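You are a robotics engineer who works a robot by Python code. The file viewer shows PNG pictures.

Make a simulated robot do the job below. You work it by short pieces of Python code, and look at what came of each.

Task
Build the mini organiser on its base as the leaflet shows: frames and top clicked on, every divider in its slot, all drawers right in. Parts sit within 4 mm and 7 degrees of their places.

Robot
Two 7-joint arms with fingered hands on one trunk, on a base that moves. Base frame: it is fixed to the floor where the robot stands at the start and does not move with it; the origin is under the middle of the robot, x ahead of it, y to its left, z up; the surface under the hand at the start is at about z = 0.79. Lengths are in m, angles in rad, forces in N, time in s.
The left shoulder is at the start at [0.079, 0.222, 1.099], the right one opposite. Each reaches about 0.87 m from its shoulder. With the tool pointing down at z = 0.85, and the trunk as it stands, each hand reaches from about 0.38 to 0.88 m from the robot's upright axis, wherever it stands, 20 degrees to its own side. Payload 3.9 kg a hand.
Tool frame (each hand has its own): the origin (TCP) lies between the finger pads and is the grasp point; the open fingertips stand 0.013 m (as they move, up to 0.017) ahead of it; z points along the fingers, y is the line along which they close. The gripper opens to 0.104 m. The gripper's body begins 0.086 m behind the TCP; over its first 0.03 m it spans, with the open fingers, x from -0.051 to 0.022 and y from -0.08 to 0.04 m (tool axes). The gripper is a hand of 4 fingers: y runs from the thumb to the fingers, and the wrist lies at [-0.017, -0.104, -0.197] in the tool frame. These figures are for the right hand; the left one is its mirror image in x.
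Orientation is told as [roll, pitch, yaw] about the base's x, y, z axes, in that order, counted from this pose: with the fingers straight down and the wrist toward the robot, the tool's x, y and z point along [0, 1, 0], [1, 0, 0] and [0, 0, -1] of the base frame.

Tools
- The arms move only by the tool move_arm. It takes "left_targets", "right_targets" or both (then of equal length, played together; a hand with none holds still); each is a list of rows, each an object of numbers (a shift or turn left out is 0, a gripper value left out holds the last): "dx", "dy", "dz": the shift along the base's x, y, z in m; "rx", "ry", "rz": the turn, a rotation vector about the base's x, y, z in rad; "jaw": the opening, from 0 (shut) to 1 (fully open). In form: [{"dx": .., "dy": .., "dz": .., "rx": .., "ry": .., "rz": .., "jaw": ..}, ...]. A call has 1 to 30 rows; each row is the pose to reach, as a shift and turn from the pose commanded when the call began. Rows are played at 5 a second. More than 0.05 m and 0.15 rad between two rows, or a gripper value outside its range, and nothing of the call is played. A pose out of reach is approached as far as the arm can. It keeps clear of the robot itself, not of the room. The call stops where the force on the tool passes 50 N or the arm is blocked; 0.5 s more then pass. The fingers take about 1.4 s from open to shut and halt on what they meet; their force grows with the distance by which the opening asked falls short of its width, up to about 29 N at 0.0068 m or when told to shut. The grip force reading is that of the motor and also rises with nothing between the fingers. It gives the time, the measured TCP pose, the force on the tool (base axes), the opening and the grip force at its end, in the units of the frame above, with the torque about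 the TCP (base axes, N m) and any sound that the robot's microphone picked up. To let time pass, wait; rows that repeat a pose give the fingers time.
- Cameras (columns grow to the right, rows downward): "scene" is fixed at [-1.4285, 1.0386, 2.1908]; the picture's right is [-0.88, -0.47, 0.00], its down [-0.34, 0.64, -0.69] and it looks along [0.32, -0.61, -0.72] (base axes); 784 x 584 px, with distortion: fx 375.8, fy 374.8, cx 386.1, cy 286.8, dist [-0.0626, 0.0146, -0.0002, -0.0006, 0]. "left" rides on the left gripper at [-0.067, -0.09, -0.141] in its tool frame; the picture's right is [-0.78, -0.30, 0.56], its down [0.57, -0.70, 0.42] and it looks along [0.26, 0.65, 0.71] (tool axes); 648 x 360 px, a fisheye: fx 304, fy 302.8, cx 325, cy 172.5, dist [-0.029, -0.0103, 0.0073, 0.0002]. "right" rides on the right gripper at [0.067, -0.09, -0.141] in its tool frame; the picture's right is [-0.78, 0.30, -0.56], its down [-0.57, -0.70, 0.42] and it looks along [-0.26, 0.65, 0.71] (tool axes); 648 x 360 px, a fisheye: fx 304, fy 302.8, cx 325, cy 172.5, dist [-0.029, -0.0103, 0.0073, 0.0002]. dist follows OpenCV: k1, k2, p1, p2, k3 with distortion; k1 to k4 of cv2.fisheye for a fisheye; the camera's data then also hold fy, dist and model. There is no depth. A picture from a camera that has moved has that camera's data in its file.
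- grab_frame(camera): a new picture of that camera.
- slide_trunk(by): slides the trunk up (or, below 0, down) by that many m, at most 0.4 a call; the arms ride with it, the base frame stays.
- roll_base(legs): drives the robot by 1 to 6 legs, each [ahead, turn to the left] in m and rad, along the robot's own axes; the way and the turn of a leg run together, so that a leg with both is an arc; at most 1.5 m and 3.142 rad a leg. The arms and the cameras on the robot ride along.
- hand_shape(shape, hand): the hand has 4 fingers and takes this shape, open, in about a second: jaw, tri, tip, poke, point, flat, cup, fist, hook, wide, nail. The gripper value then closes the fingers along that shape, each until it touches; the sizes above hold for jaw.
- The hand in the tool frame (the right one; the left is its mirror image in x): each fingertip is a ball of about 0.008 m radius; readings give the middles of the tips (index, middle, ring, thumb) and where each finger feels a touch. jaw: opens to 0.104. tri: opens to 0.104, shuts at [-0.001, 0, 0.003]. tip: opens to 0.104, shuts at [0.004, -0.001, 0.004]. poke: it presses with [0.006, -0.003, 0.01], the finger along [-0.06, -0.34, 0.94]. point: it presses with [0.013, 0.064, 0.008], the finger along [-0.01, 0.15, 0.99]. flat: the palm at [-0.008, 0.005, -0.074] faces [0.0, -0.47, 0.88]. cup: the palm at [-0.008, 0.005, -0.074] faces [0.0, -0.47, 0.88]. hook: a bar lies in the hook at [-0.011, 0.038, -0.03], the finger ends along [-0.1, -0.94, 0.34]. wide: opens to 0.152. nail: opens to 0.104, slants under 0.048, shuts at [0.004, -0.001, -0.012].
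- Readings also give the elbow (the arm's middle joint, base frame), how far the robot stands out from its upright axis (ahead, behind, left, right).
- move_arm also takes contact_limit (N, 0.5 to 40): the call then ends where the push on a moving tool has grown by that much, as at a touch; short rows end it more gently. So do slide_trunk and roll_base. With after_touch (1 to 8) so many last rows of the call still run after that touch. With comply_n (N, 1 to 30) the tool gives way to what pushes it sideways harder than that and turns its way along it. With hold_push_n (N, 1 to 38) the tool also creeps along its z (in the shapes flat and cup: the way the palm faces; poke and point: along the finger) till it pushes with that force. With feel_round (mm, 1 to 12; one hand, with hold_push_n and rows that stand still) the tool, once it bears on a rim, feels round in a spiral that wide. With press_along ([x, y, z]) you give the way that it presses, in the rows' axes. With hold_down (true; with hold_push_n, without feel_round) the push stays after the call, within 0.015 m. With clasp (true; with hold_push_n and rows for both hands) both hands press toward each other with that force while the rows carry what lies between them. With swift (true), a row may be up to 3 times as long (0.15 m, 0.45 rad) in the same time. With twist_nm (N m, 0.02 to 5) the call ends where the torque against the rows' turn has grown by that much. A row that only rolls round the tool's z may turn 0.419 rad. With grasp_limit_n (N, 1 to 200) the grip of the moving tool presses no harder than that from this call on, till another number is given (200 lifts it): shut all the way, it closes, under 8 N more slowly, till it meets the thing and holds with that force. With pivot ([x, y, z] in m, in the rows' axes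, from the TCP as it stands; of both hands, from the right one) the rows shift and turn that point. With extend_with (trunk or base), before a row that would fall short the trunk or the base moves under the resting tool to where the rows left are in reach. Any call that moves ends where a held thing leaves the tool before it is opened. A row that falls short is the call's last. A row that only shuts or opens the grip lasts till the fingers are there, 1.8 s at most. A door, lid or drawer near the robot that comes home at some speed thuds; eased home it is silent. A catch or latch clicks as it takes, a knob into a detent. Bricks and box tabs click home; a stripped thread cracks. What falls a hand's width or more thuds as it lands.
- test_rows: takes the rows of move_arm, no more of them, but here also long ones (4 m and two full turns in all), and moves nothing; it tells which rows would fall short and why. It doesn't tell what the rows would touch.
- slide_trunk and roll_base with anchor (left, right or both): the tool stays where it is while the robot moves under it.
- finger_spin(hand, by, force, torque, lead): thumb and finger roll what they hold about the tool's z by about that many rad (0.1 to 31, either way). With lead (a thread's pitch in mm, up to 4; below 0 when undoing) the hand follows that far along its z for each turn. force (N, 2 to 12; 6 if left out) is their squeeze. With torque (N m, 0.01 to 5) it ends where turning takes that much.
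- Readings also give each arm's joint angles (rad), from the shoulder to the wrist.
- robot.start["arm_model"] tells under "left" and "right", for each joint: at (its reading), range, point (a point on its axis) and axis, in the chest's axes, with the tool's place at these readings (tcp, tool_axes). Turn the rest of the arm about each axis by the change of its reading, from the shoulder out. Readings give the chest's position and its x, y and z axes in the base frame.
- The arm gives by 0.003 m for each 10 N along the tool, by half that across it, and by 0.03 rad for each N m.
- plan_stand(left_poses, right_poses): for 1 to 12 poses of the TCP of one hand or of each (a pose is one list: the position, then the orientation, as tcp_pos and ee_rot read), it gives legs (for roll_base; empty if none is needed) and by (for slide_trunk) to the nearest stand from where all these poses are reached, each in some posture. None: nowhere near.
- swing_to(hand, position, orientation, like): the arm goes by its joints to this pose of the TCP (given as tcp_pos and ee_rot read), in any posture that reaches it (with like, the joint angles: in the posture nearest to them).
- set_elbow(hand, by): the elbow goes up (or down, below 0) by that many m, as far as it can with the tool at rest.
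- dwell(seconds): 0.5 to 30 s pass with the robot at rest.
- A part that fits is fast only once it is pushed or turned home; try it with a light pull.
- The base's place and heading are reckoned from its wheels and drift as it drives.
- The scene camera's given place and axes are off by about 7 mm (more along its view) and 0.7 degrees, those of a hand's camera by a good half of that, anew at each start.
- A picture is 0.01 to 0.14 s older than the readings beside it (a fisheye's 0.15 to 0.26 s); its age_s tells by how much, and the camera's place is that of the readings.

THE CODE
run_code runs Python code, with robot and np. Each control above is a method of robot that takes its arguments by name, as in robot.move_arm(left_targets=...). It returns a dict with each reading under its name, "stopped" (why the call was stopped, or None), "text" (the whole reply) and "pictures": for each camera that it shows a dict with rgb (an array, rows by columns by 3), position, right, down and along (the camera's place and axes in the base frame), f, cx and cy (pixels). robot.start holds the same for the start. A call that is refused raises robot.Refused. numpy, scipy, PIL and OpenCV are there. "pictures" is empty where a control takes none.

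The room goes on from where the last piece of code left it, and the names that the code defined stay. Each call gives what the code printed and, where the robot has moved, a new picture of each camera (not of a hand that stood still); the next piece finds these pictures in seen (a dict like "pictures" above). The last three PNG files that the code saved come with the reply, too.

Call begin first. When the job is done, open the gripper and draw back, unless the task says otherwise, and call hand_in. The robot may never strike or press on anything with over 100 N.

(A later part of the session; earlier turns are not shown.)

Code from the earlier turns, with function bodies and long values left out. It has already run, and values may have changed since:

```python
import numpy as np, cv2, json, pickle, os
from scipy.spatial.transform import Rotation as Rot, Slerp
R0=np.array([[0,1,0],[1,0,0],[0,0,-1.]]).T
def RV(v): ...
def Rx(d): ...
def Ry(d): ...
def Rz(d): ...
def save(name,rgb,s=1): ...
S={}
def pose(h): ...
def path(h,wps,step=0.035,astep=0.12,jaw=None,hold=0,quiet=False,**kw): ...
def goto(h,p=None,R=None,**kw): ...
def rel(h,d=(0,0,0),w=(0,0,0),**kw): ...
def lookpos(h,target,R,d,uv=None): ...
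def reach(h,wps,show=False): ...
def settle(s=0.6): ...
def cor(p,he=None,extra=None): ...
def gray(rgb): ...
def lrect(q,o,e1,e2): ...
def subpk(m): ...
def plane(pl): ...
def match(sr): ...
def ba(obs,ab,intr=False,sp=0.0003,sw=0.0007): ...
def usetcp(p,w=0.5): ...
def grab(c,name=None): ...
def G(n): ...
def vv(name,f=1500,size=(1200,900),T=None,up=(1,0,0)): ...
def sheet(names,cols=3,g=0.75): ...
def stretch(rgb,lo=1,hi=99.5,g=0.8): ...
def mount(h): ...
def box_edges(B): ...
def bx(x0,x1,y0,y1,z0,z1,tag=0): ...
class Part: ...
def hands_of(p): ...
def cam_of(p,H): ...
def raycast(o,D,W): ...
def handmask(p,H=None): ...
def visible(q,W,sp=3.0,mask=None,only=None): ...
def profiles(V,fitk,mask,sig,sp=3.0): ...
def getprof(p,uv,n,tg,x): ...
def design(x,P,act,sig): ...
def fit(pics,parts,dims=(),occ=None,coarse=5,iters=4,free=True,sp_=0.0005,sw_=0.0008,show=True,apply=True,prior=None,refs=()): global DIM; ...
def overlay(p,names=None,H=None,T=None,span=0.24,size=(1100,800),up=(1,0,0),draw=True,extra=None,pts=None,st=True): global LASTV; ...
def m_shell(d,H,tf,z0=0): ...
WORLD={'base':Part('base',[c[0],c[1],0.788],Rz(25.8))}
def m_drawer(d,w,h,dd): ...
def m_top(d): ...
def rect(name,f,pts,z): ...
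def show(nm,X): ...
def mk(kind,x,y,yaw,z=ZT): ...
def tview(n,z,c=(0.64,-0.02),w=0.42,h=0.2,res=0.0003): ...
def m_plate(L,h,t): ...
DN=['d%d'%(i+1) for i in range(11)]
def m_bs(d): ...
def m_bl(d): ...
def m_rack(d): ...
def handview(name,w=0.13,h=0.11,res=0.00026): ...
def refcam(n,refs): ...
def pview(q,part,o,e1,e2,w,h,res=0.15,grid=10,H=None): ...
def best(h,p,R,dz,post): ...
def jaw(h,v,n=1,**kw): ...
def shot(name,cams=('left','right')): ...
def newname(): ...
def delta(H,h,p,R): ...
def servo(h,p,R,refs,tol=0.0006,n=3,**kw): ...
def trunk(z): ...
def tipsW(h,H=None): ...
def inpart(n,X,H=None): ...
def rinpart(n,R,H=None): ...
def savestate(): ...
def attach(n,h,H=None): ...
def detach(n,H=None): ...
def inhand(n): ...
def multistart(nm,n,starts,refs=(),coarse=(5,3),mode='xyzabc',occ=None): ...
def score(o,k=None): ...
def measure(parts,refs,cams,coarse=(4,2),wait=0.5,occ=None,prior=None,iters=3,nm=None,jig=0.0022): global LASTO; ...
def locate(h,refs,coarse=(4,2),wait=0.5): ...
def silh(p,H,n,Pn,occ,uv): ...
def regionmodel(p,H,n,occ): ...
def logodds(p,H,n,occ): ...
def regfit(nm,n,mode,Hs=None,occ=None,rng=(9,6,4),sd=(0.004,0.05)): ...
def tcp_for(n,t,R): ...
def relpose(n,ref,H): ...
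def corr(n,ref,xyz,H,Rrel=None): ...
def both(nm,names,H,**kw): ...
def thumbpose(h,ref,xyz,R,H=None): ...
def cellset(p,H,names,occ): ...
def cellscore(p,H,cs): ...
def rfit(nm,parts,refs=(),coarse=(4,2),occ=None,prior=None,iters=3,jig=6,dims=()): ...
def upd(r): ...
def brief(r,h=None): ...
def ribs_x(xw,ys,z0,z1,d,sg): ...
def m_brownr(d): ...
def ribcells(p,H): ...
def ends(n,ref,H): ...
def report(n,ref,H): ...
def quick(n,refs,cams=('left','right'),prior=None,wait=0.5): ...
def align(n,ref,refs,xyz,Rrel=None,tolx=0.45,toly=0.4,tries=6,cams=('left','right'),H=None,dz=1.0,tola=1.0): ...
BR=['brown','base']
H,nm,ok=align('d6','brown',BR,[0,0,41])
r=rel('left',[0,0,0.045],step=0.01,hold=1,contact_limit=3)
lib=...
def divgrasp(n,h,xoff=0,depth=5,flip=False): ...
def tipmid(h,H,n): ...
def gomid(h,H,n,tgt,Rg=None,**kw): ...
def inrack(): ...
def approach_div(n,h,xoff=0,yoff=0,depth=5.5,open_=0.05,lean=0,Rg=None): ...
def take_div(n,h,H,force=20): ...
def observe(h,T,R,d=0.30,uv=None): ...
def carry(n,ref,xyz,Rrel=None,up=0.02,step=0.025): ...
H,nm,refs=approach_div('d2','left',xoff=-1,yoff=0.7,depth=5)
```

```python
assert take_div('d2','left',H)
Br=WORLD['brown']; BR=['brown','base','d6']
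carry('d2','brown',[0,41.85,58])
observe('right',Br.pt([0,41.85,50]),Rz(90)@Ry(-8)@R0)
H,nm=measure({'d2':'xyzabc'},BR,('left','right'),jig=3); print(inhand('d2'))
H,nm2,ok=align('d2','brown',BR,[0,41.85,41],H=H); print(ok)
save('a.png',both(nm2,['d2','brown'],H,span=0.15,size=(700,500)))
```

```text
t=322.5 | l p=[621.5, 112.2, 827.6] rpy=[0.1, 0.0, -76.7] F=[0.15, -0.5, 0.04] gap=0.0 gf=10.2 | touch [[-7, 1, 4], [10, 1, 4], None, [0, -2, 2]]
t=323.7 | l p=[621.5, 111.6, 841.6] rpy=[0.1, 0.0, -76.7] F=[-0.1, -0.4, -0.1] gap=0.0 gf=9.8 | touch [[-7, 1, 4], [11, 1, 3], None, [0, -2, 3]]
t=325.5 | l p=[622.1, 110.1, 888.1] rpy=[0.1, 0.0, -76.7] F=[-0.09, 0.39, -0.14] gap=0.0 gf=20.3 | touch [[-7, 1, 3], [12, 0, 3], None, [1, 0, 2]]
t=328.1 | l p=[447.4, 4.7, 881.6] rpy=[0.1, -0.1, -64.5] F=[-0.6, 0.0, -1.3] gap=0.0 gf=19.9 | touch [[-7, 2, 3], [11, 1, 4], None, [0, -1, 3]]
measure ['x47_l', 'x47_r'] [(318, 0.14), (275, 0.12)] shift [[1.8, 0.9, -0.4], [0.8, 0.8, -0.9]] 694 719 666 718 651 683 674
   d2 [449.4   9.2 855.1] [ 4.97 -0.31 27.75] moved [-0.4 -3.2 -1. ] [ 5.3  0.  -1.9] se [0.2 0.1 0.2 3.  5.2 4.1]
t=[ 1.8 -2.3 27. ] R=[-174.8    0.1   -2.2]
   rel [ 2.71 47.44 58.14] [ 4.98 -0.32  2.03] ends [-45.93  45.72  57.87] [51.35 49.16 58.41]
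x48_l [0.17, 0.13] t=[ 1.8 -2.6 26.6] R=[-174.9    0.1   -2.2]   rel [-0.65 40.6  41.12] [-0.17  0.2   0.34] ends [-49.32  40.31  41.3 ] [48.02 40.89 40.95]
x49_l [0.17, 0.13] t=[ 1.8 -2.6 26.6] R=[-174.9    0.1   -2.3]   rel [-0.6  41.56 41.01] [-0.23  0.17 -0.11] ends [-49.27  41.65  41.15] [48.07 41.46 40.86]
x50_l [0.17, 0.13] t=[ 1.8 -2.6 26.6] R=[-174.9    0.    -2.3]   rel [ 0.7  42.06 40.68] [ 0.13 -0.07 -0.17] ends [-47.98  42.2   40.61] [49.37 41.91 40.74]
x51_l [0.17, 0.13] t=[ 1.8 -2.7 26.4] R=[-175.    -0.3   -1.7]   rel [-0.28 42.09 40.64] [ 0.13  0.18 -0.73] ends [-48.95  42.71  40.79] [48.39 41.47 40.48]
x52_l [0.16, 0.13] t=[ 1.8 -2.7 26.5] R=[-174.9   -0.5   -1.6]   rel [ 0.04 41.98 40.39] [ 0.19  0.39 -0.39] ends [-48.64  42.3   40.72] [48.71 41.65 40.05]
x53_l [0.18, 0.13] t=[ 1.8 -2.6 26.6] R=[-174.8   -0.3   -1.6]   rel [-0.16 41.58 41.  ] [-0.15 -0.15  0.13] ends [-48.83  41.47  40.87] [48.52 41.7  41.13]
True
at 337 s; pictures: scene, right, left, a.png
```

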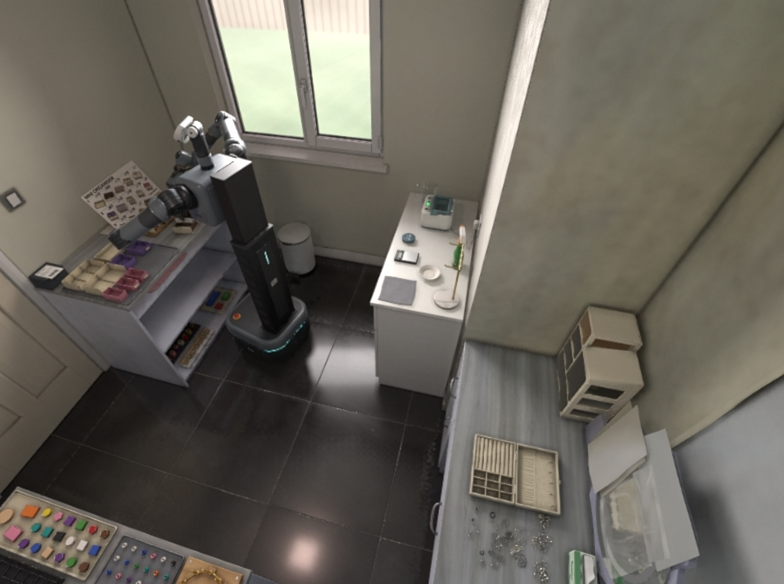

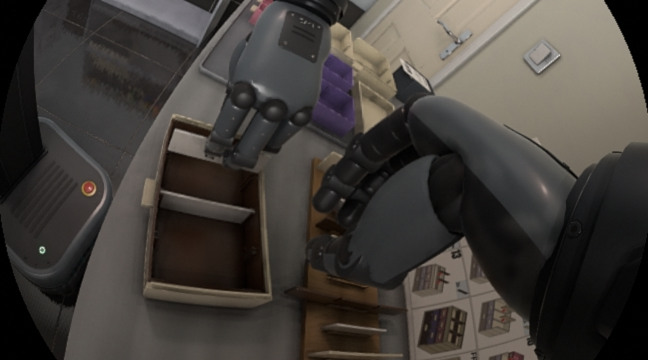

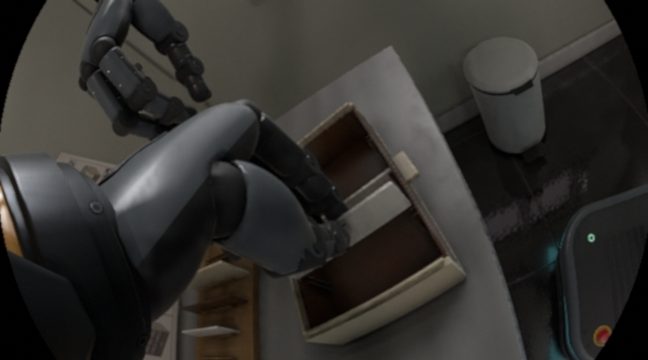

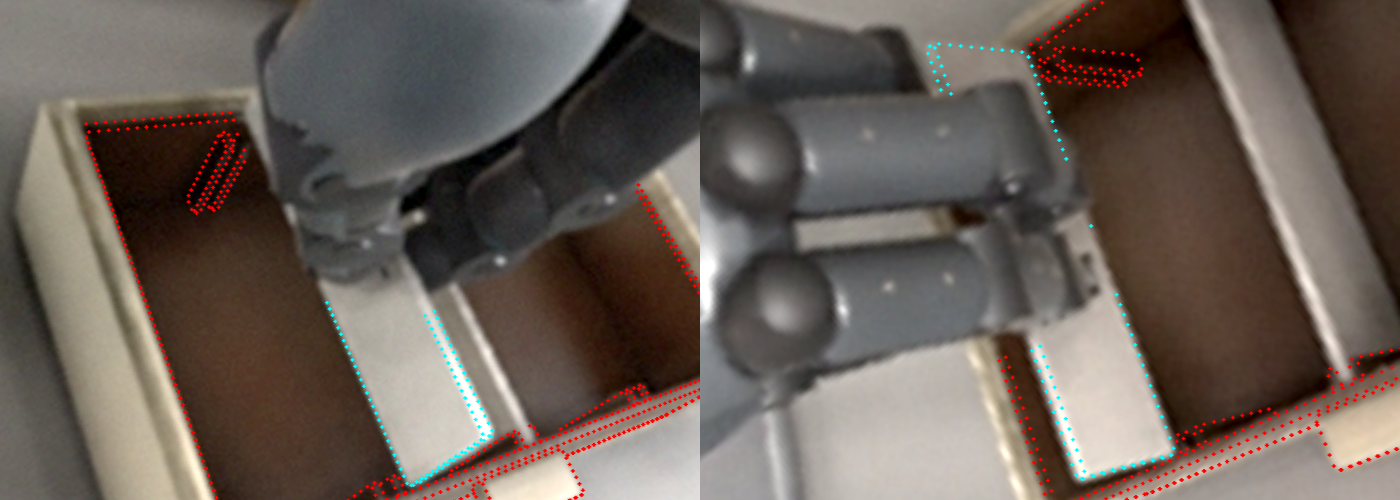

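```python
def seat(n,ref,refs,z_in,z_floor,cams=('left','right'),lim=4,open_=0.07,lift=0.045,H=None):
    h=WORLD[n].hand; z=relpose(n,ref,H)[0][2]
    r=rel(h,[0,0,(z_in-z)*1e-3],step=0.003,contact_limit=1.8,hold=1)
    H,nm=quick(n,refs,cams); t,a,E=report(n,ref,H)
    if E[:,2].max()>z_in+3.5: print('NOT IN'); return False,H,nm
    r=rel(h,[0,0,(z_floor-2-t[2])*1e-3],step=0.004,contact_limit=lim,hold=1)
    H,nm=quick(n,refs,cams); t,a,E=report(n,ref,H)
    if E[:,2].max()>z_floor+3: print('NOT DOWN'); return False,H,nm
    detach(n,H); r=jaw(h,open_,2); r=rel(h,[0,0,lift],step=0.01,hold=1,contact_limit=3)
    return True,H,nm
ok,H,nm=seat('d2','brown',BR,24,3,H=H)
if ok:
    H,nm=measure({'d2':'yzabc','brown':'xyc','d6':'yc'},['base'],('left','right'),coarse=(2,),jig=0); report('d2','brown',H); print(relpose('brown','base',H))
save('a.png',both(nm,['d2','brown'],H,span=0.17,size=(700,500)))
```

```text
t=338.0 | STOP: stopped in row 5 (left hand): the force on the tool changed by as much as was asked; the commanded pose now li | l p=[447.0, 2.2, 858.7] rpy=[0.6, -5.2, -65.7] F=[0.6, -0.2, -0.2] gap=0.0 gf=19.6 | touch [[-7, 1, 3], [11, 1, 3], None, [1, -1, 3]]
x54_l [0.2, 0.13] t=[ 1.8 -2.4 26.9] R=[-174.7   -0.3   -1.6]   rel [ 0.29 41.89 33.51] [-0.05 -0.11  0.12] ends [-48.38  41.79  33.41] [48.96 41.99 33.6 ]
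NOT IN
at 338 s; pictures: scene, left, a.png
```

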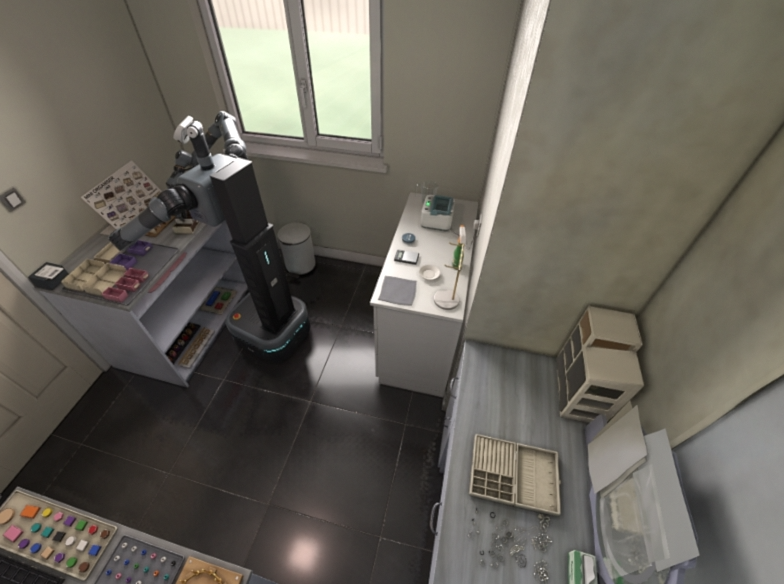

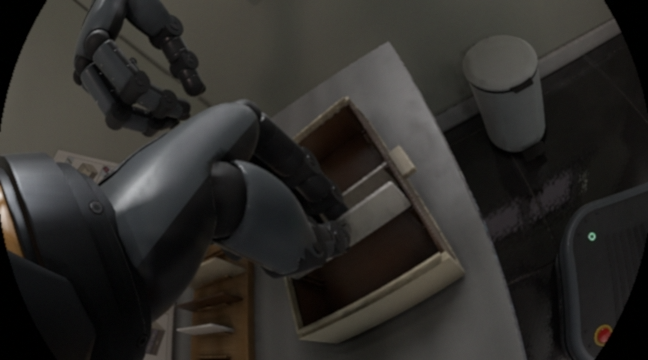

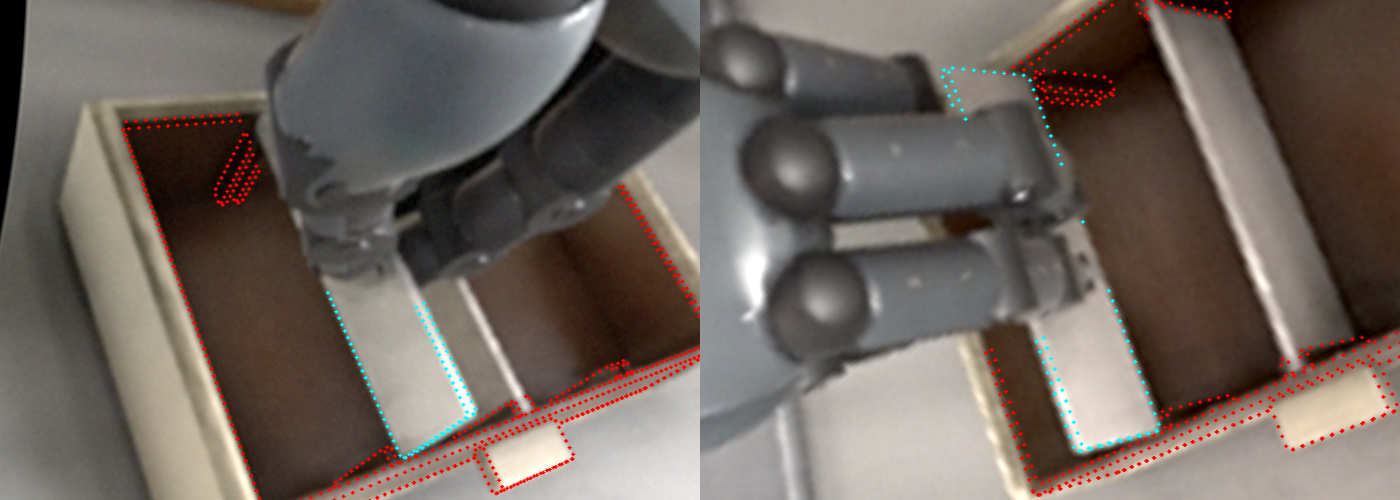

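```python
ok,H,nm=seat('d2','brown',BR,24,3,H=H)
if ok:
    H,nm=measure({'d2':'yzabc','brown':'xyc','d6':'yc'},['base'],('left','right'),coarse=(2,),jig=0); report('d2','brown',H); print(relpose('brown','base',H))
save('a.png',both(nm,['d2','brown'],H,span=0.17,size=(700,500)))
```

```text
t=339.6 | l p=[445.5, 2.0, 847.7] rpy=[0.6, -5.0, -65.8] F=[0.4, -0.1, 0.9] gap=0.0 gf=19.9 | touch [[-7, 1, 3], [11, 0, 3], None, [0, -1, 3]]
x55_l [0.19, 0.12] t=[ 1.5 -2.5 27. ] R=[-174.7   -0.4   -1.4]   rel [-0.77 41.87 24.42] [ 0.07 -0.09  0.01] ends [-49.45  41.86  24.34] [47.9  41.89 24.49]
t=341.8 | l p=[446.2, 1.7, 826.7] rpy=[0.6, -5.2, -65.7] F=[0.6, -0.1, 1.2] gap=0.0 gf=20.0 | touch [[-7, 2, 3], [10, 1, 3], None, [0, -1, 3]]
x56_l [0.22, 0.13] t=[ 1.5 -2.4 26.5] R=[-174.8   -0.6   -1.3]   rel [-0.26 41.69  3.39] [ 0.03  0.16 -0.07] ends [-48.94  41.75   3.52] [48.41 41.64  3.25]
t=346.1 | l p=[444.9, 2.1, 870.6] rpy=[0.6, -5.2, -65.6] F=[-0.2, -0.2, -0.4] gap=7.2 gf=0.1
measure ['x57_l', 'x57_r'] [(390, 0.17), (346, 0.11)] shift [[1.7, 0.5, -0.2], [1.2, 0.8, -1.1]] 775 775 743 743
   d2 [449.2   2.4 800.2] [-0.15  0.05 25.58] moved [ 0.  -0.3 -0.1] [-0.1 -0.2 -0.1] se [0.  0.1 0.1 3.2 2.7 1.9]
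   brown [467.8 -34.4 797. ] [-0.01  0.01 25.75] moved [0.2 0.4 0. ] [-0.  0.  0.] se [0.1 0.1 0.  0.  0.  1.9]
   d6 [467.2 -35.4 800.1] [-0.01  0.01 25.69] moved [ 0.  -0.4  0. ] [-0.  0. -0.] se [0.  0.1 0.  0.  0.  1.5]
   rel [-0.69 41.17  3.26] [-0.14  0.04 -0.17] ends [-49.37  41.31   3.29] [47.98 41.03  3.22]
(array([-1.797 ,  0.8978,  4.0001]), array([-0.   , -0.   ,  0.196]))
at 347 s; pictures: scene, left, a.png
```

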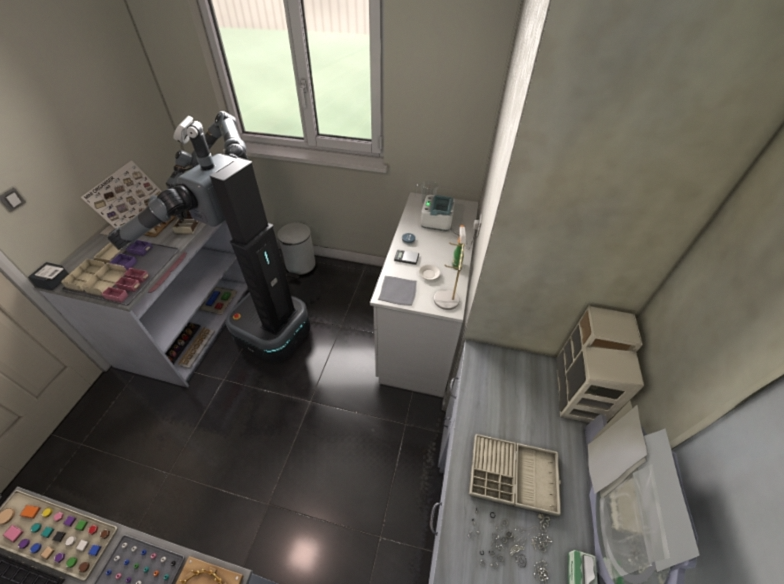

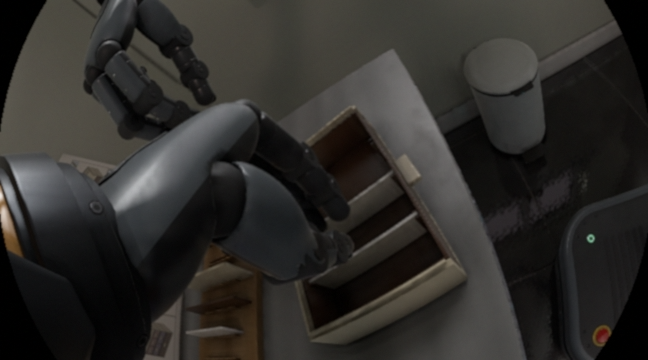

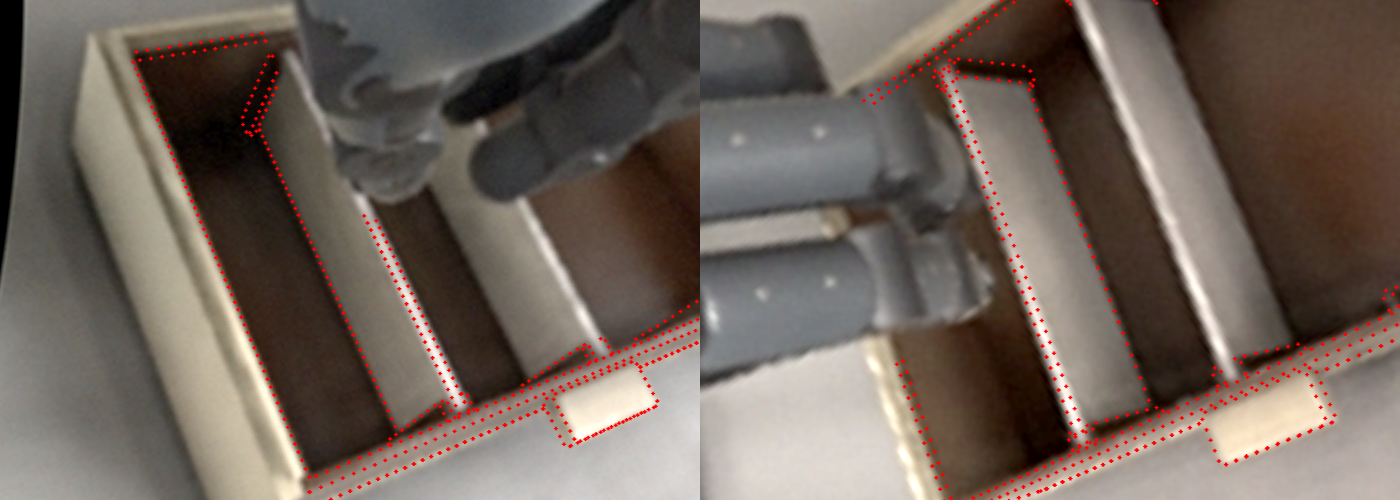

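```python
Br=WORLD['brown']; Br.t=Br.t+Br.R@[0,-0.00045,0]
WORLD['d2']=Part('gl',Br.pt([-0.5,41.7,3.2]),Br.R); savestate()
goto('left',[0.47,0.22,1.10],Rz(-50)@R0,quiet=True)
for n in('d11','d10','d9'):
  pg,Rg=divgrasp(n,'right',1)
  for lean in(0,-8,-15):
    R=RV(WORLD[n].R[:,1]*np.radians(lean))@Rg
    print(n,lean,[best('right',pg,R,dz,-1) for dz in(-0.08,0,0.06,0.12)])
for lean in(0,-8,-15):
    R=RV(Br.R[:,1]*np.radians(lean))@Br.R@Rz(90)@R0
    print('pl',lean,[best('right',Br.pt([0,-42,30]),R,dz,-1) for dz in(-0.08,0,0.06,0.12)])
```

```text
d11 0 ['  --      ', '  --      ', '  --      ', '  --      ']
d11 -8 ['0.47(-1.4)', '0.56(-1.5)', '0.59(-1.7)', '  --      ']
d11 -15 ['0.60(-1.4)', '0.70(-1.5)', '0.76(-1.6)', '0.68(-1.8)']
d10 0 ['0.37(-1.4)', '0.33(-1.6)', '  --      ', '  --      ']
d10 -8 ['0.53(-1.4)', '0.61(-1.5)', '0.67(-1.6)', '  --      ']
d10 -15 ['0.65(-1.4)', '0.75(-1.5)', '0.82(-1.6)', '0.80(-1.7)']
d9 0 ['0.41(-1.3)', '0.49(-1.4)', '0.33(-1.6)', '  --      ']
d9 -8 ['0.55(-1.3)', '0.65(-1.4)', '0.71(-1.5)', '0.67(-1.6)']
d9 -15 ['0.68(-1.3)', '0.79(-1.4)', '0.86(-1.5)', '0.91(-1.6)']
pl 0 ['0.58(-1.0)', '0.65(-1.0)', '0.71(-1.1)', '0.81(-1.2)']
pl -8 ['0.51(-1.0)', '0.54(-1.1)', '0.60(-1.1)', '0.70(-1.2)']
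pl -15 ['0.42(-1.0)', '0.46(-1.1)', '0.53(-1.2)', '0.62(-1.3)']
at 349 s; pictures: scene, left
```

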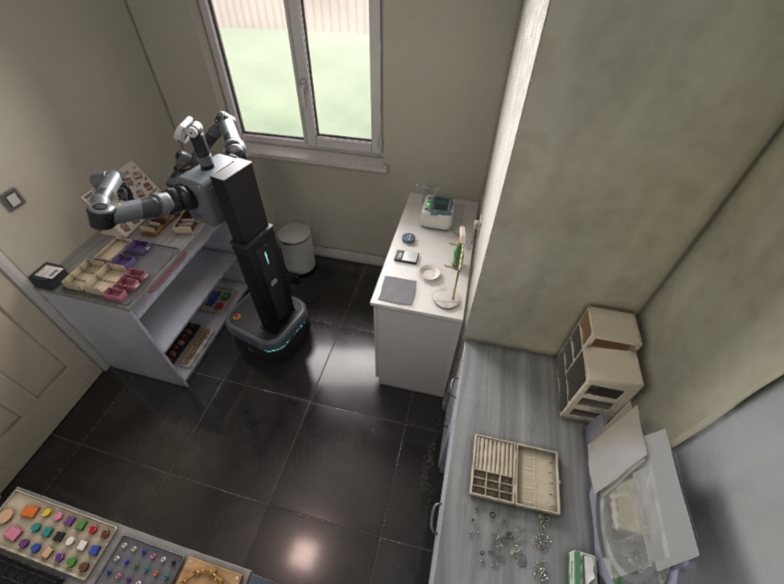

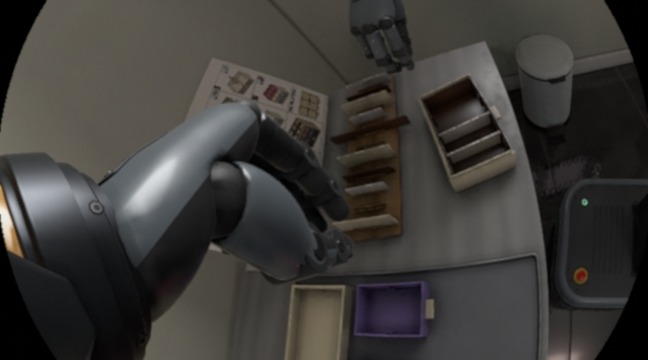

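```python
goto('right',[0.58,-0.18,1.06],Rz(100)@R0,quiet=True)
trunk(0.04)
H,nm,refs=approach_div('d11','right',xoff=1,yoff=-0.5,depth=6.5,lean=-10)
print(inpart('d11',tipsW('right',H)),S['right_joint angles'])
save('a.png',overlay(nm,['d11','d10','d9'],H=H,span=0.15,size=(800,600)))
```

```text
trunk [-0.0003, 0.0003, 1.1337] None
locate x58_r 433 rms 0.18 shift [ 1.1 -0.6 -0.6] [-0.02 -0.02 -0.02] 122 121
locate x59_r 441 rms 0.12 shift [ 0.8 -1.2 -0.2] [ 0.01 -0.03  0.02] 110 110
  mid [ 1.2884  0.5554 39.9342] gap 0.0046
locate x60_r 438 rms 0.12 shift [ 0.6 -0.4  0.1] [-0.   -0.02  0.01] 107 107
  mid [ 1.6751 -0.599  39.8607] gap 0.0046
t=360.5 | r p=[692.2, -167.6, 826.3] rpy=[-10.1, 0.0, 103.5] F=[-0.4, -0.2, -0.1] gap=4.6 gf=0.1
locate x61_r 407 rms 0.13 shift [-0.1 -1.3  0.5] [-0.06 -0.01  0.03] 89 102
  mid [ 0.9741 -0.8498 23.3969]
[[ -6.9615  10.1999  21.3839]
 [ 11.4258  10.2421  25.3649]
 [ 18.7873  -7.6224  85.3083]
 [ -0.2839 -11.9206  23.4194]] [1.4, 0.637, -2.053, 0.534, -0.131, 1.227, 1.012]
at 361 s; pictures: scene, right, left, a.png
```

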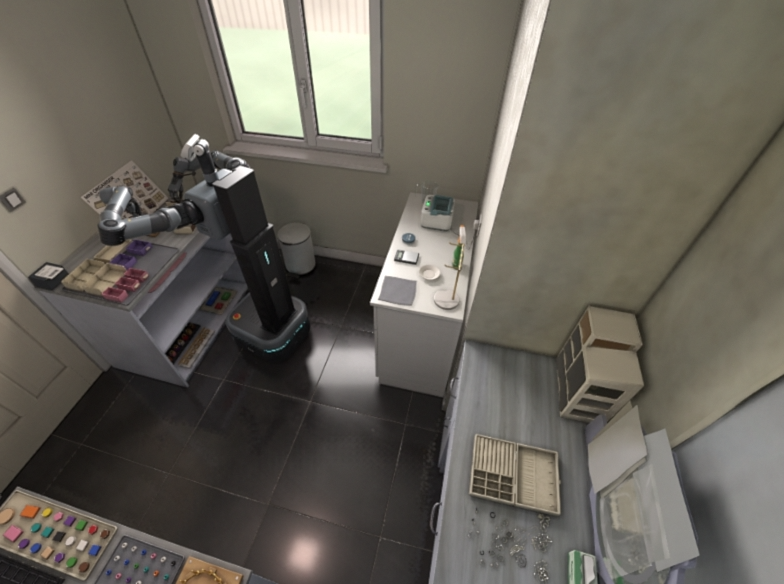

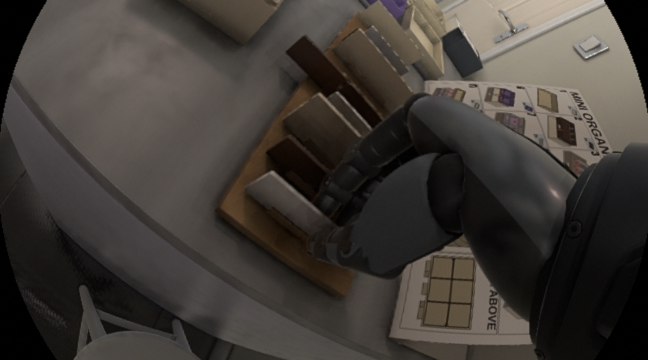

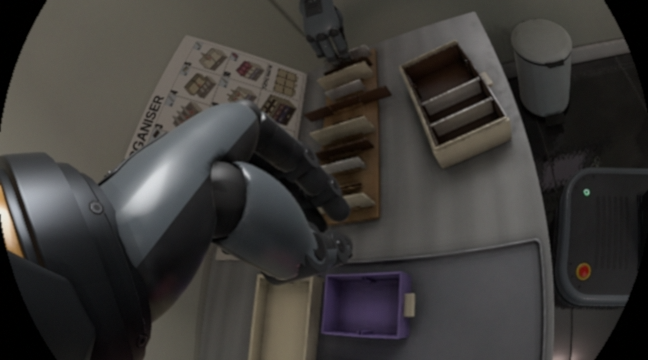

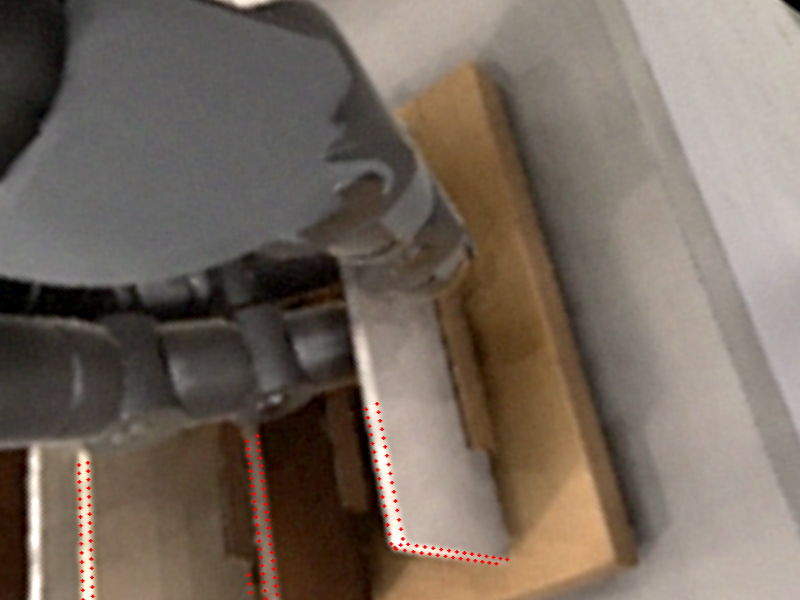

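```python
assert take_div('d11','right',H)
BR=['brown','base','d6','d2']
carry('d11','brown',[0,-41.85,58])
observe('left',Br.pt([0,-41.85,50]),Rz(-39)@Ry(-8)@R0)
H,nm=measure({'d11':'xyzabc'},BR,('left','right'),jig=3); print(inhand('d11'))
H,nm2,ok=align('d11','brown',BR,[0,-41.85,41],H=H); print(ok)
save('a.png',both(nm2,['d11','brown'],H,span=0.15,size=(700,500)))
```

```text
t=362.5 | r p=[692.2, -167.5, 826.6] rpy=[-10.1, 0.0, 103.6] F=[0.02, -0.15, -0.21] gap=0.1 gf=10.2 | touch [[7, 2, 4], [-11, 2, 5], None, [0, -1, 2]]
t=363.9 | r p=[692.3, -167.6, 840.6] rpy=[-10.1, 0.0, 103.5] F=[0.2, 0.2, 1.0] gap=0.1 gf=10.2 | touch [[8, 2, 4], [-11, 1, 4], None, [0, -2, 3]]
t=365.5 | r p=[691.7, -166.8, 884.7] rpy=[-10.1, 0.0, 103.5] F=[0.2, -0.47, 0.07] gap=0.1 gf=19.3 | touch [[8, 2, 3], [-11, 1, 3], None, [-2, -1, 3]]
t=368.6 | r p=[486.9, -74.4, 883.3] rpy=[-9.9, 0.2, 115.7] F=[-0.8, -0.3, -0.4] gap=0.1 gf=19.5 | touch [[7, 2, 4], [-11, 1, 3], None, [-1, -1, 3]]
measure ['x62_l', 'x62_r'] [(290, 0.1), (528, 0.14)] shift [[0.8, 0.4, -0.6], [1.1, -0.2, -1.7]] 751 773 773 773 763 773 748
   d11 [489.1 -74.5 855.9] [-3.22 -0.27 22.39] moved [ 0.1 -1.1 -0.5] [ 3.9 -0.2  3. ] se [0.1 0.1 0.2 2.6 4.8 3.5]
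t=[ 4.4 -0.5 26.3] R=[ 176.1   -9.8 -176.6]
   rel [  1.73 -44.99  58.86] [-3.21 -0.28 -3.36] ends [-46.86 -42.13  58.63] [ 50.32 -47.84  59.1 ]
x63_l [0.11, 0.15] t=[ 4.5 -0.7 25.7] R=[ 176.8   -9.9 -176.7]   rel [ -0.95 -41.18  41.67] [ 0.64  0.04 -0.04] ends [-49.62 -41.15  41.71] [ 47.73 -41.22  41.64]
x64_l [0.11, 0.16] t=[ 4.6 -0.7 25.8] R=[ 176.8   -9.9 -176.7]   rel [ -0.85 -41.44  41.59] [ 0.57  0.07 -0.18] ends [-49.52 -41.28  41.65] [ 47.82 -41.6   41.53]
x65_l [0.1, 0.16] t=[ 4.6 -0.8 25.6] R=[ 176.8   -9.8 -176.6]   rel [  0.56 -41.85  41.3 ] [ 0.13 -0.01  0.31] ends [-48.11 -42.11  41.3 ] [ 49.23 -41.59  41.31]
x66_l [0.1, 0.15] t=[ 4.3 -0.8 25.6] R=[ 176.7   -9.8 -177.1]   rel [  0.13 -41.95  41.66] [-0.29  0.    0.47] ends [-48.55 -42.35  41.66] [ 48.8  -41.55  41.66]
x67_l [0.1, 0.15] t=[ 4.3 -0.8 25.5] R=[ 176.6   -9.8 -177.2]   rel [  0.23 -41.92  41.4 ] [-0.33 -0.01  0.07] ends [-48.44 -41.98  41.39] [ 48.9  -41.87  41.4 ]
True
at 377 s; pictures: scene, right, left, a.png
```

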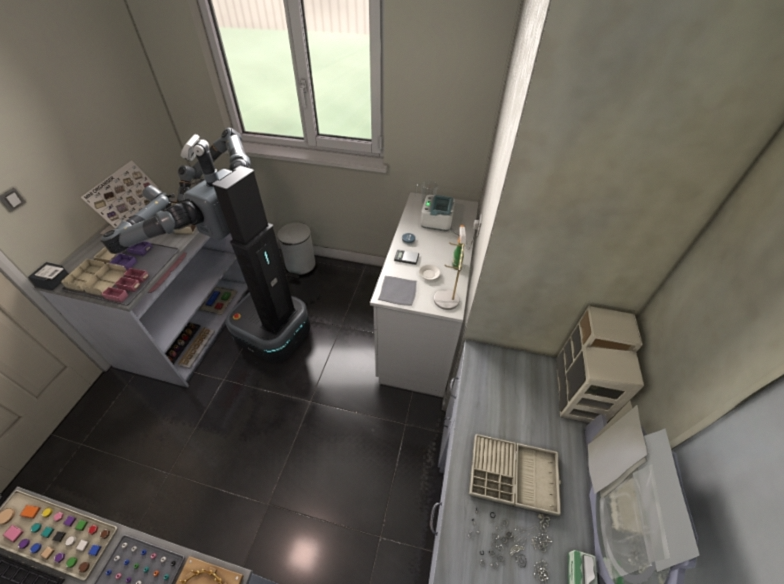

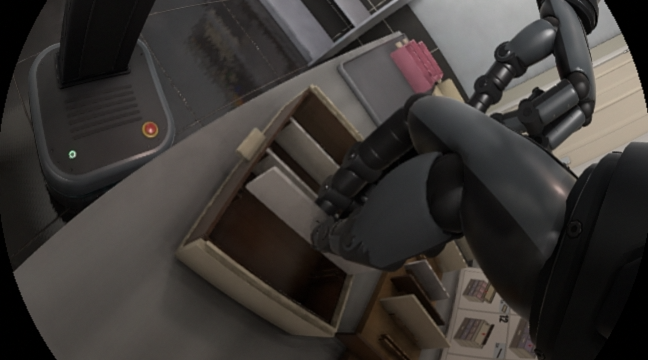

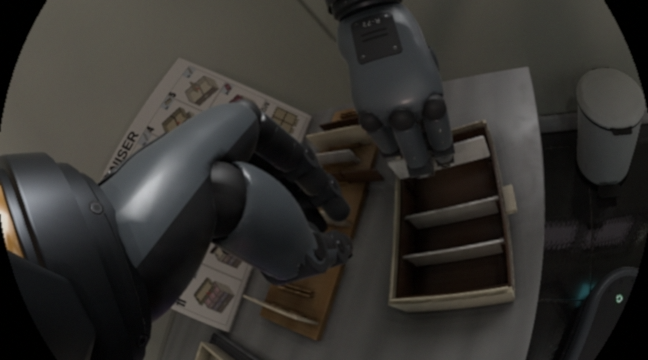

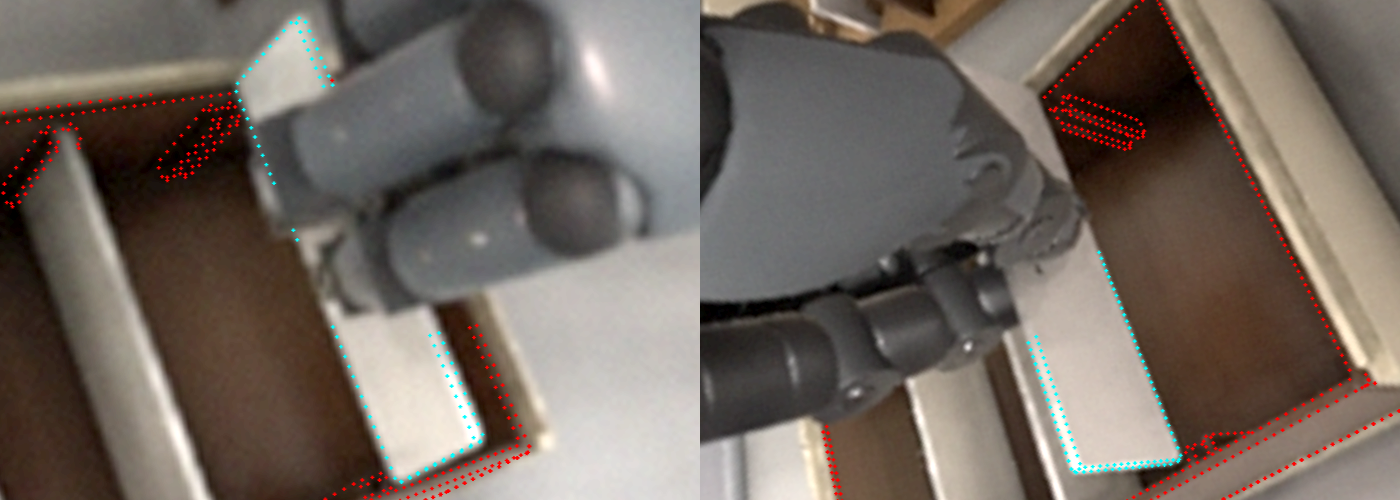

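```python
ok,H,nm=seat('d11','brown',BR,24,3,H=H)
if ok:
    H,nm=measure({'d11':'yzabc','brown':'xyc','d6':'yc','d2':'yc'},['base'],('left','right'),coarse=(2,),jig=0); report('d11','brown',H); print(relpose('brown','base',H))
save('a.png',both(nm,['brown','d11'],H,span=0.22,size=(700,500)))
```

```text
t=378.2 | STOP: stopped in row 5 (right hand): the force on the tool changed by as much as was asked; the commanded pose now l | r p=[485.6, -74.5, 858.6] rpy=[-10.0, -2.3, 118.4] F=[-0.3, 0.2, 0.2] gap=0.1 gf=20.4 | touch [[8, 2, 3], [-11, 1, 4], None, [0, 0, 3]]
x68_l [0.1, 0.16] t=[ 4.3 -0.8 25.5] R=[ 176.7   -9.7 -177.1]   rel [ -0.53 -42.22  34.28] [-0.27 -0.11 -0.21] ends [-49.21 -42.05  34.19] [ 48.14 -42.4   34.37]
NOT IN
at 379 s; pictures: scene, right, a.png
```

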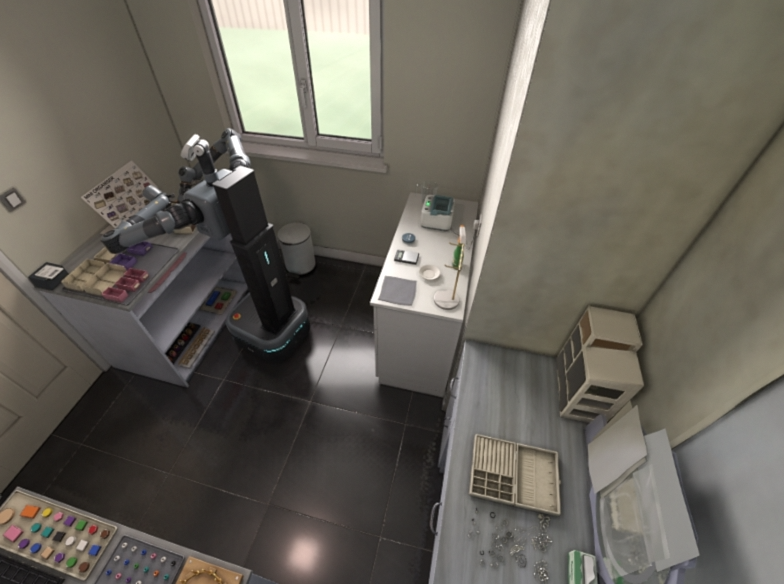

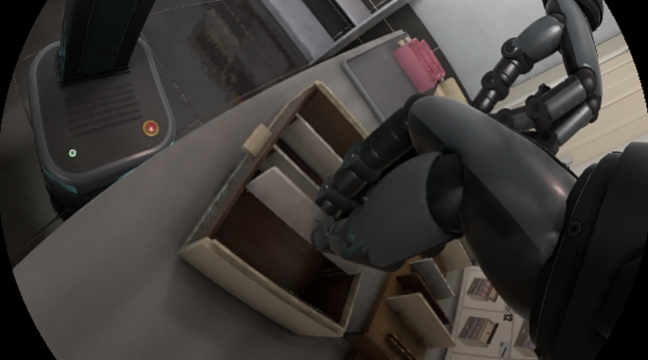

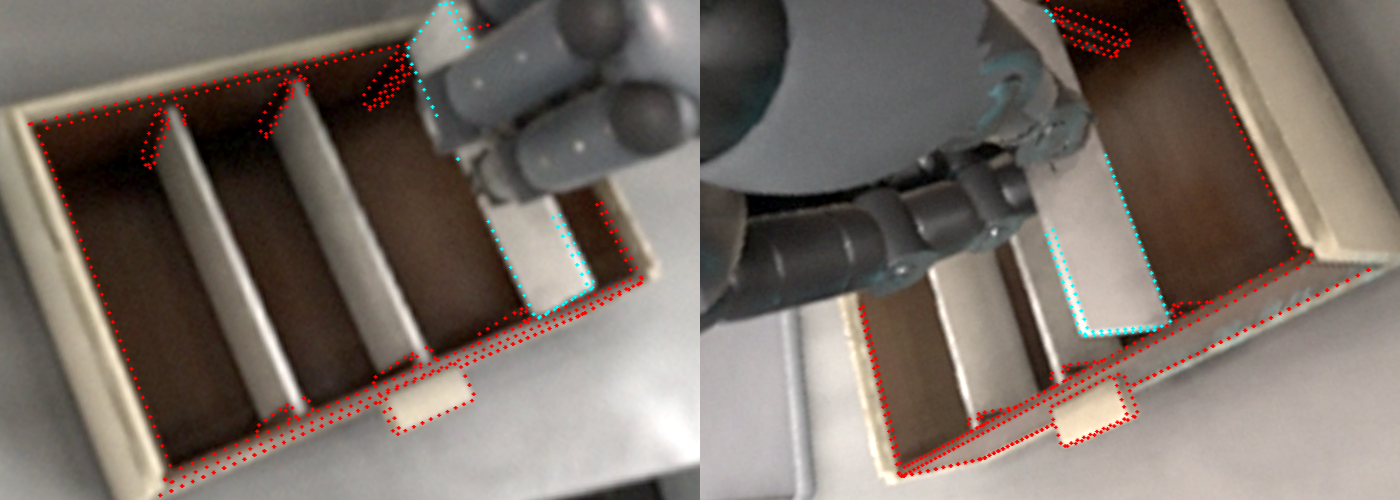

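```python
lib=r'''
def enter(n,ref,refs,xy,z_in,H,Rrel=None,cams=('left','right'),tries=5,lim=2.0,tol=0.25):
    h=WORLD[n].hand; Rr=np.eye(3) if Rrel is None else Rrel; nm=None
    for i in range(tries):
        t,a=relpose(n,ref,H); E=ends(n,ref,H); e=(E-np.array([xy[0],xy[1],t[2]]))@Rr
        if np.abs(e[:,1]).max()>tol or abs(e[:,0].mean())>0.6:
            d,w=corr(n,ref,[xy[0],xy[1],t[2]],H,Rrel); assert np.linalg.norm(d)<0.006
            rel(h,d*0.8,w*0.8,hold=1,quiet=True); H,nm=quick(n,refs,cams); t,a,E=report(n,ref,H); e=(E-np.array([xy[0],xy[1],t[2]]))@Rr
            if np.abs(e[:,1]).max()>0.6: continue
        r=rel(h,[0,0,(z_in-t[2])*1e-3],step=0.003,contact_limit=lim,hold=1,quiet=True)
        H,nm=quick(n,refs,cams); t,a,E=report(n,ref,H)
        if E[:,2].max()<z_in+3: return True,H,nm
    return False,H,nm
def finish(n,ref,refs,z_floor,H,cams=('left','right'),lim=4,open_=0.07,lift=0.045):
    h=WORLD[n].hand; t=relpose(n,ref,H)[0]
    r=rel(h,[0,0,(z_floor-2-t[2])*1e-3],step=0.004,contact_limit=lim,hold=1)
    H,nm=quick(n,refs,cams); t,a,E=report(n,ref,H)
    if E[:,2].max()>z_floor+3: print('NOT DOWN'); return False,H,nm
    detach(n,H); r=jaw(h,open_,2); r=rel(h,[0,0,lift],step=0.01,hold=1,contact_limit=3)
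    return True,H,nm
'''
open('lib17.py','w').write(lib); exec(lib)
ok,H,nm=enter('d11','brown',BR,[0,-41.85],25,H)
if ok: ok,H,nm=finish('d11','brown',BR,3,H)
if ok:
    H,nm=measure({'d11':'yzabc','brown':'xyc','d6':'yc','d2':'yc'},['base'],('left','right'),coarse=(2,),jig=0); report('d11','brown',H); print(relpose('brown','base',H))
save('a.png',both(nm,['brown','d11'],H,span=0.22,size=(700,500)))
```

```text
x69_l [0.11, 0.16] t=[ 4.5 -0.9 25.4] R=[ 176.8   -9.8 -176.9]   rel [ -0.68 -41.29  34.08] [0.18 0.06 0.06] ends [-49.35 -41.33  34.13] [ 47.99 -41.24  34.03]
x70_l [0.1, 0.16] t=[ 4.6 -0.9 25.4] R=[ 176.8   -9.9 -176.9]   rel [ -0.43 -41.58  33.94] [0.18 0.12 0.06] ends [-49.1  -41.63  34.04] [ 48.25 -41.53  33.84]
x71_l [0.1, 0.17] t=[ 4.6 -1.1 25.2] R=[ 176.8  -10.2 -177.1]   rel [  0.01 -41.73  24.4 ] [0.13 0.39 0.2 ] ends [-48.67 -41.9   24.73] [ 48.68 -41.56  24.07]
t=384.1 | r p=[486.7, -73.5, 826.4] rpy=[-10.0, -2.6, 118.9] F=[0.2, 0.4, 3.0] gap=0.1 gf=19.9 | touch [[9, 1, 3], [-11, 1, 3], None, [-1, -1, 3]]
x72_l [0.12, 0.2] t=[ 4.5 -1.3 24.6] R=[ 176.9  -10.3 -177.3]   rel [ -0.09 -41.46   2.95] [0.25 0.48 0.33] ends [-48.76 -41.74   3.36] [ 48.58 -41.18   2.54]
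t=388.4 | r p=[485.4, -72.7, 870.3] rpy=[-9.9, -2.6, 118.9] F=[0.3, 0.5, -0.1] gap=6.8 gf=0.0
measure ['x73_l', 'x73_r'] [(306, 0.1), (581, 0.13)] shift [[-0.2, 0.4, -0.8], [-0.4, 0.2, -1.4]] 927 927 870 873
   d11 [485.9 -72.2 800.1] [ 0.16 -0.07 25.97] moved [ 0.  -0.   0.2] [ 0.2 -0.5 -0.1] se [0.  0.1 0.1 3.1 3.4 2.3]
   brown [467.1 -34.3 797. ] [-0.01  0.01 25.87] moved [-0.8  0.4  0. ] [0.  0.  0.1] se [0.1 0.1 0.  0.  0.  1. ]
   d6 [467.2 -35.2 800.1] [-0.01  0.01 25.73] moved [0.  0.2 0. ] [-0. -0.  0.] se [0.  0.1 0.  0.  0.  1.7]
   d2 [449.4   2.9 800.2] [-0.01  0.01 25.79] moved [0.  0.4 0. ] [0. 0. 0.] se [0.  0.1 0.  0.  0.  1.6]
   rel [  0.35 -42.21   3.11] [ 0.18 -0.08  0.1 ] ends [-48.32 -42.29   3.05] [ 49.02 -42.13   3.18]
(array([-2.3376,  1.1783,  4.0001]), array([-0.0001, -0.0001,  0.322 ]))
at 389 s; pictures: scene, right, a.png
```

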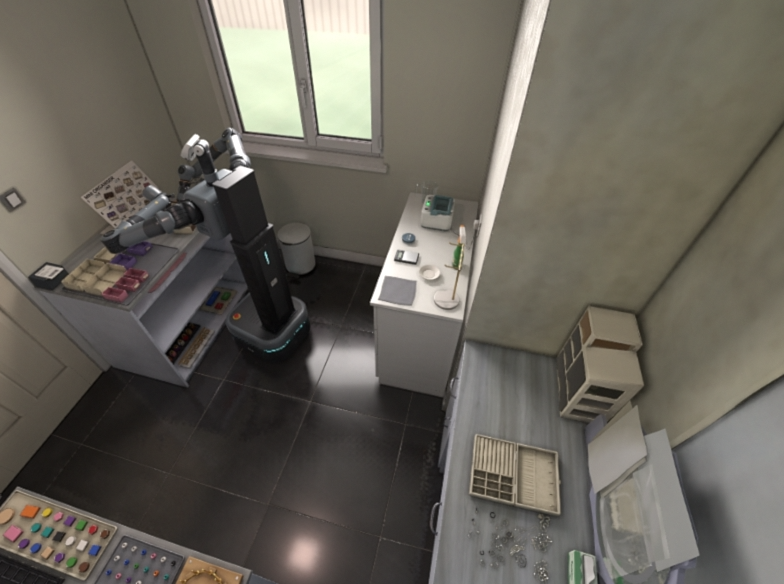

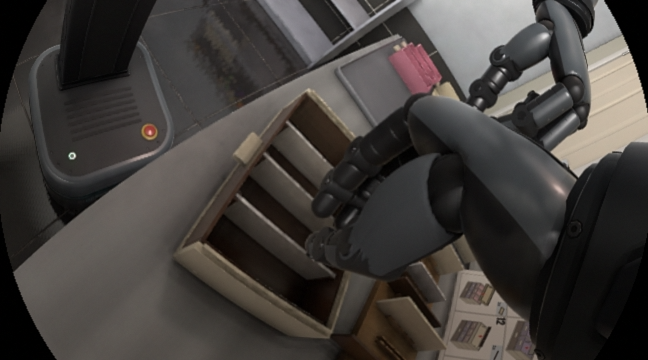

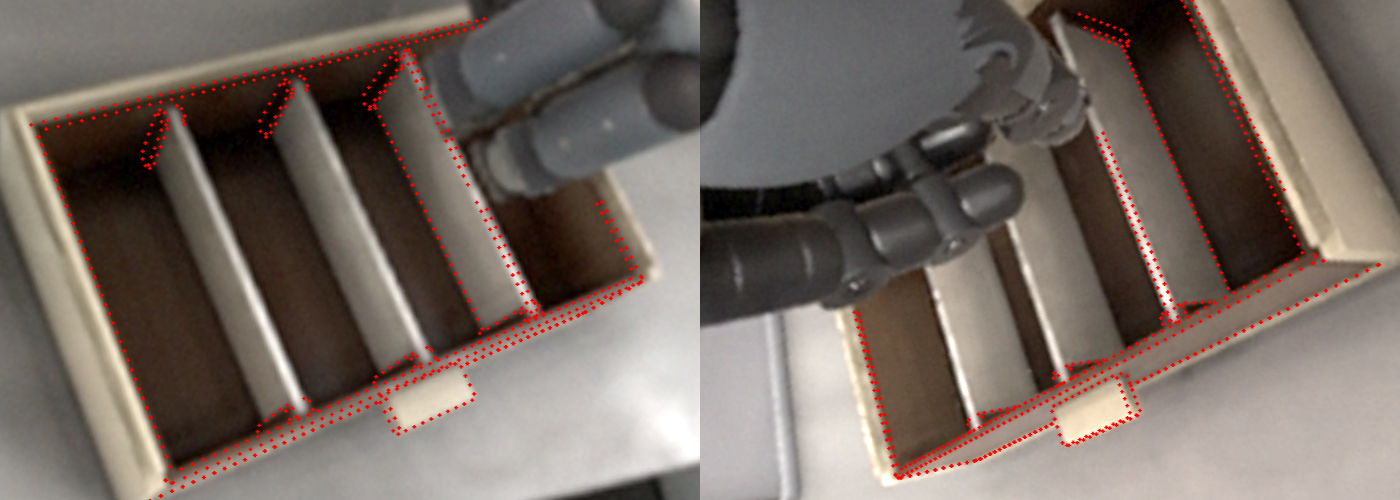

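```python
savestate()
goto('right',[0.52,-0.22,1.0],Rz(80)@R0,quiet=True)
goto('left',[0.48,0.25,1.0],Rz(0)@R0,quiet=True)
trunk(0.2)
upd(robot.hand_shape(shape='jaw',hand='left')); jaw('left',0.17)
F2=WORLD['f2']; Rg=F2.R@Ry(5)@R0; pg=F2.pt([52.5,-14,29])
print(reach('left',[(pg+[0,0,0.08],Rg),(pg,Rg)]))
path('left',[(pg+[0,0,0.09],Rg),(pg+[0,0,0.04],Rg)],hold=1)
H,nm=measure({'f2':'xyc'},['f3','puB','top'],('left',),jig=0); print(inpart('f2',tipsW('left',H)),S['left_joint angles'])
save('a.png',overlay(nm[0],['f2','f3','puB'],H=H,size=(900,650),span=0.25))
```

```text
trunk [0.0009, -0.0006, 1.2959] None
True
t=401.5 | l p=[527.1, 523.7, 865.6] rpy=[0.1, 4.8, 13.7] F=[-0.3, -0.2, 0.7] gap=17.1 gf=0.0
measure ['x74_l'] [(779, 0.15)] shift [[-0.0, -0.4, 0.7]] 829 829 829 829
   f2 [472.9 525.3 796.5] [ 0.    0.   13.55] moved [0.2 0.3 0. ] [ 0.   0.  -0.1] se [0.1 0.  0.  0.  0.  0.9]
[[ 68.785  -22.8041  64.8318]
 [ 69.2335  -4.0009  65.638 ]
 [ 69.2688  15.3084  68.6854]
 [ 34.3912 -15.9393  68.8227]] [0.01, 0.726, 0.054, 1.531, 0.618, -1.035, 0.204]
at 402 s; pictures: scene, right, left, a.png
```

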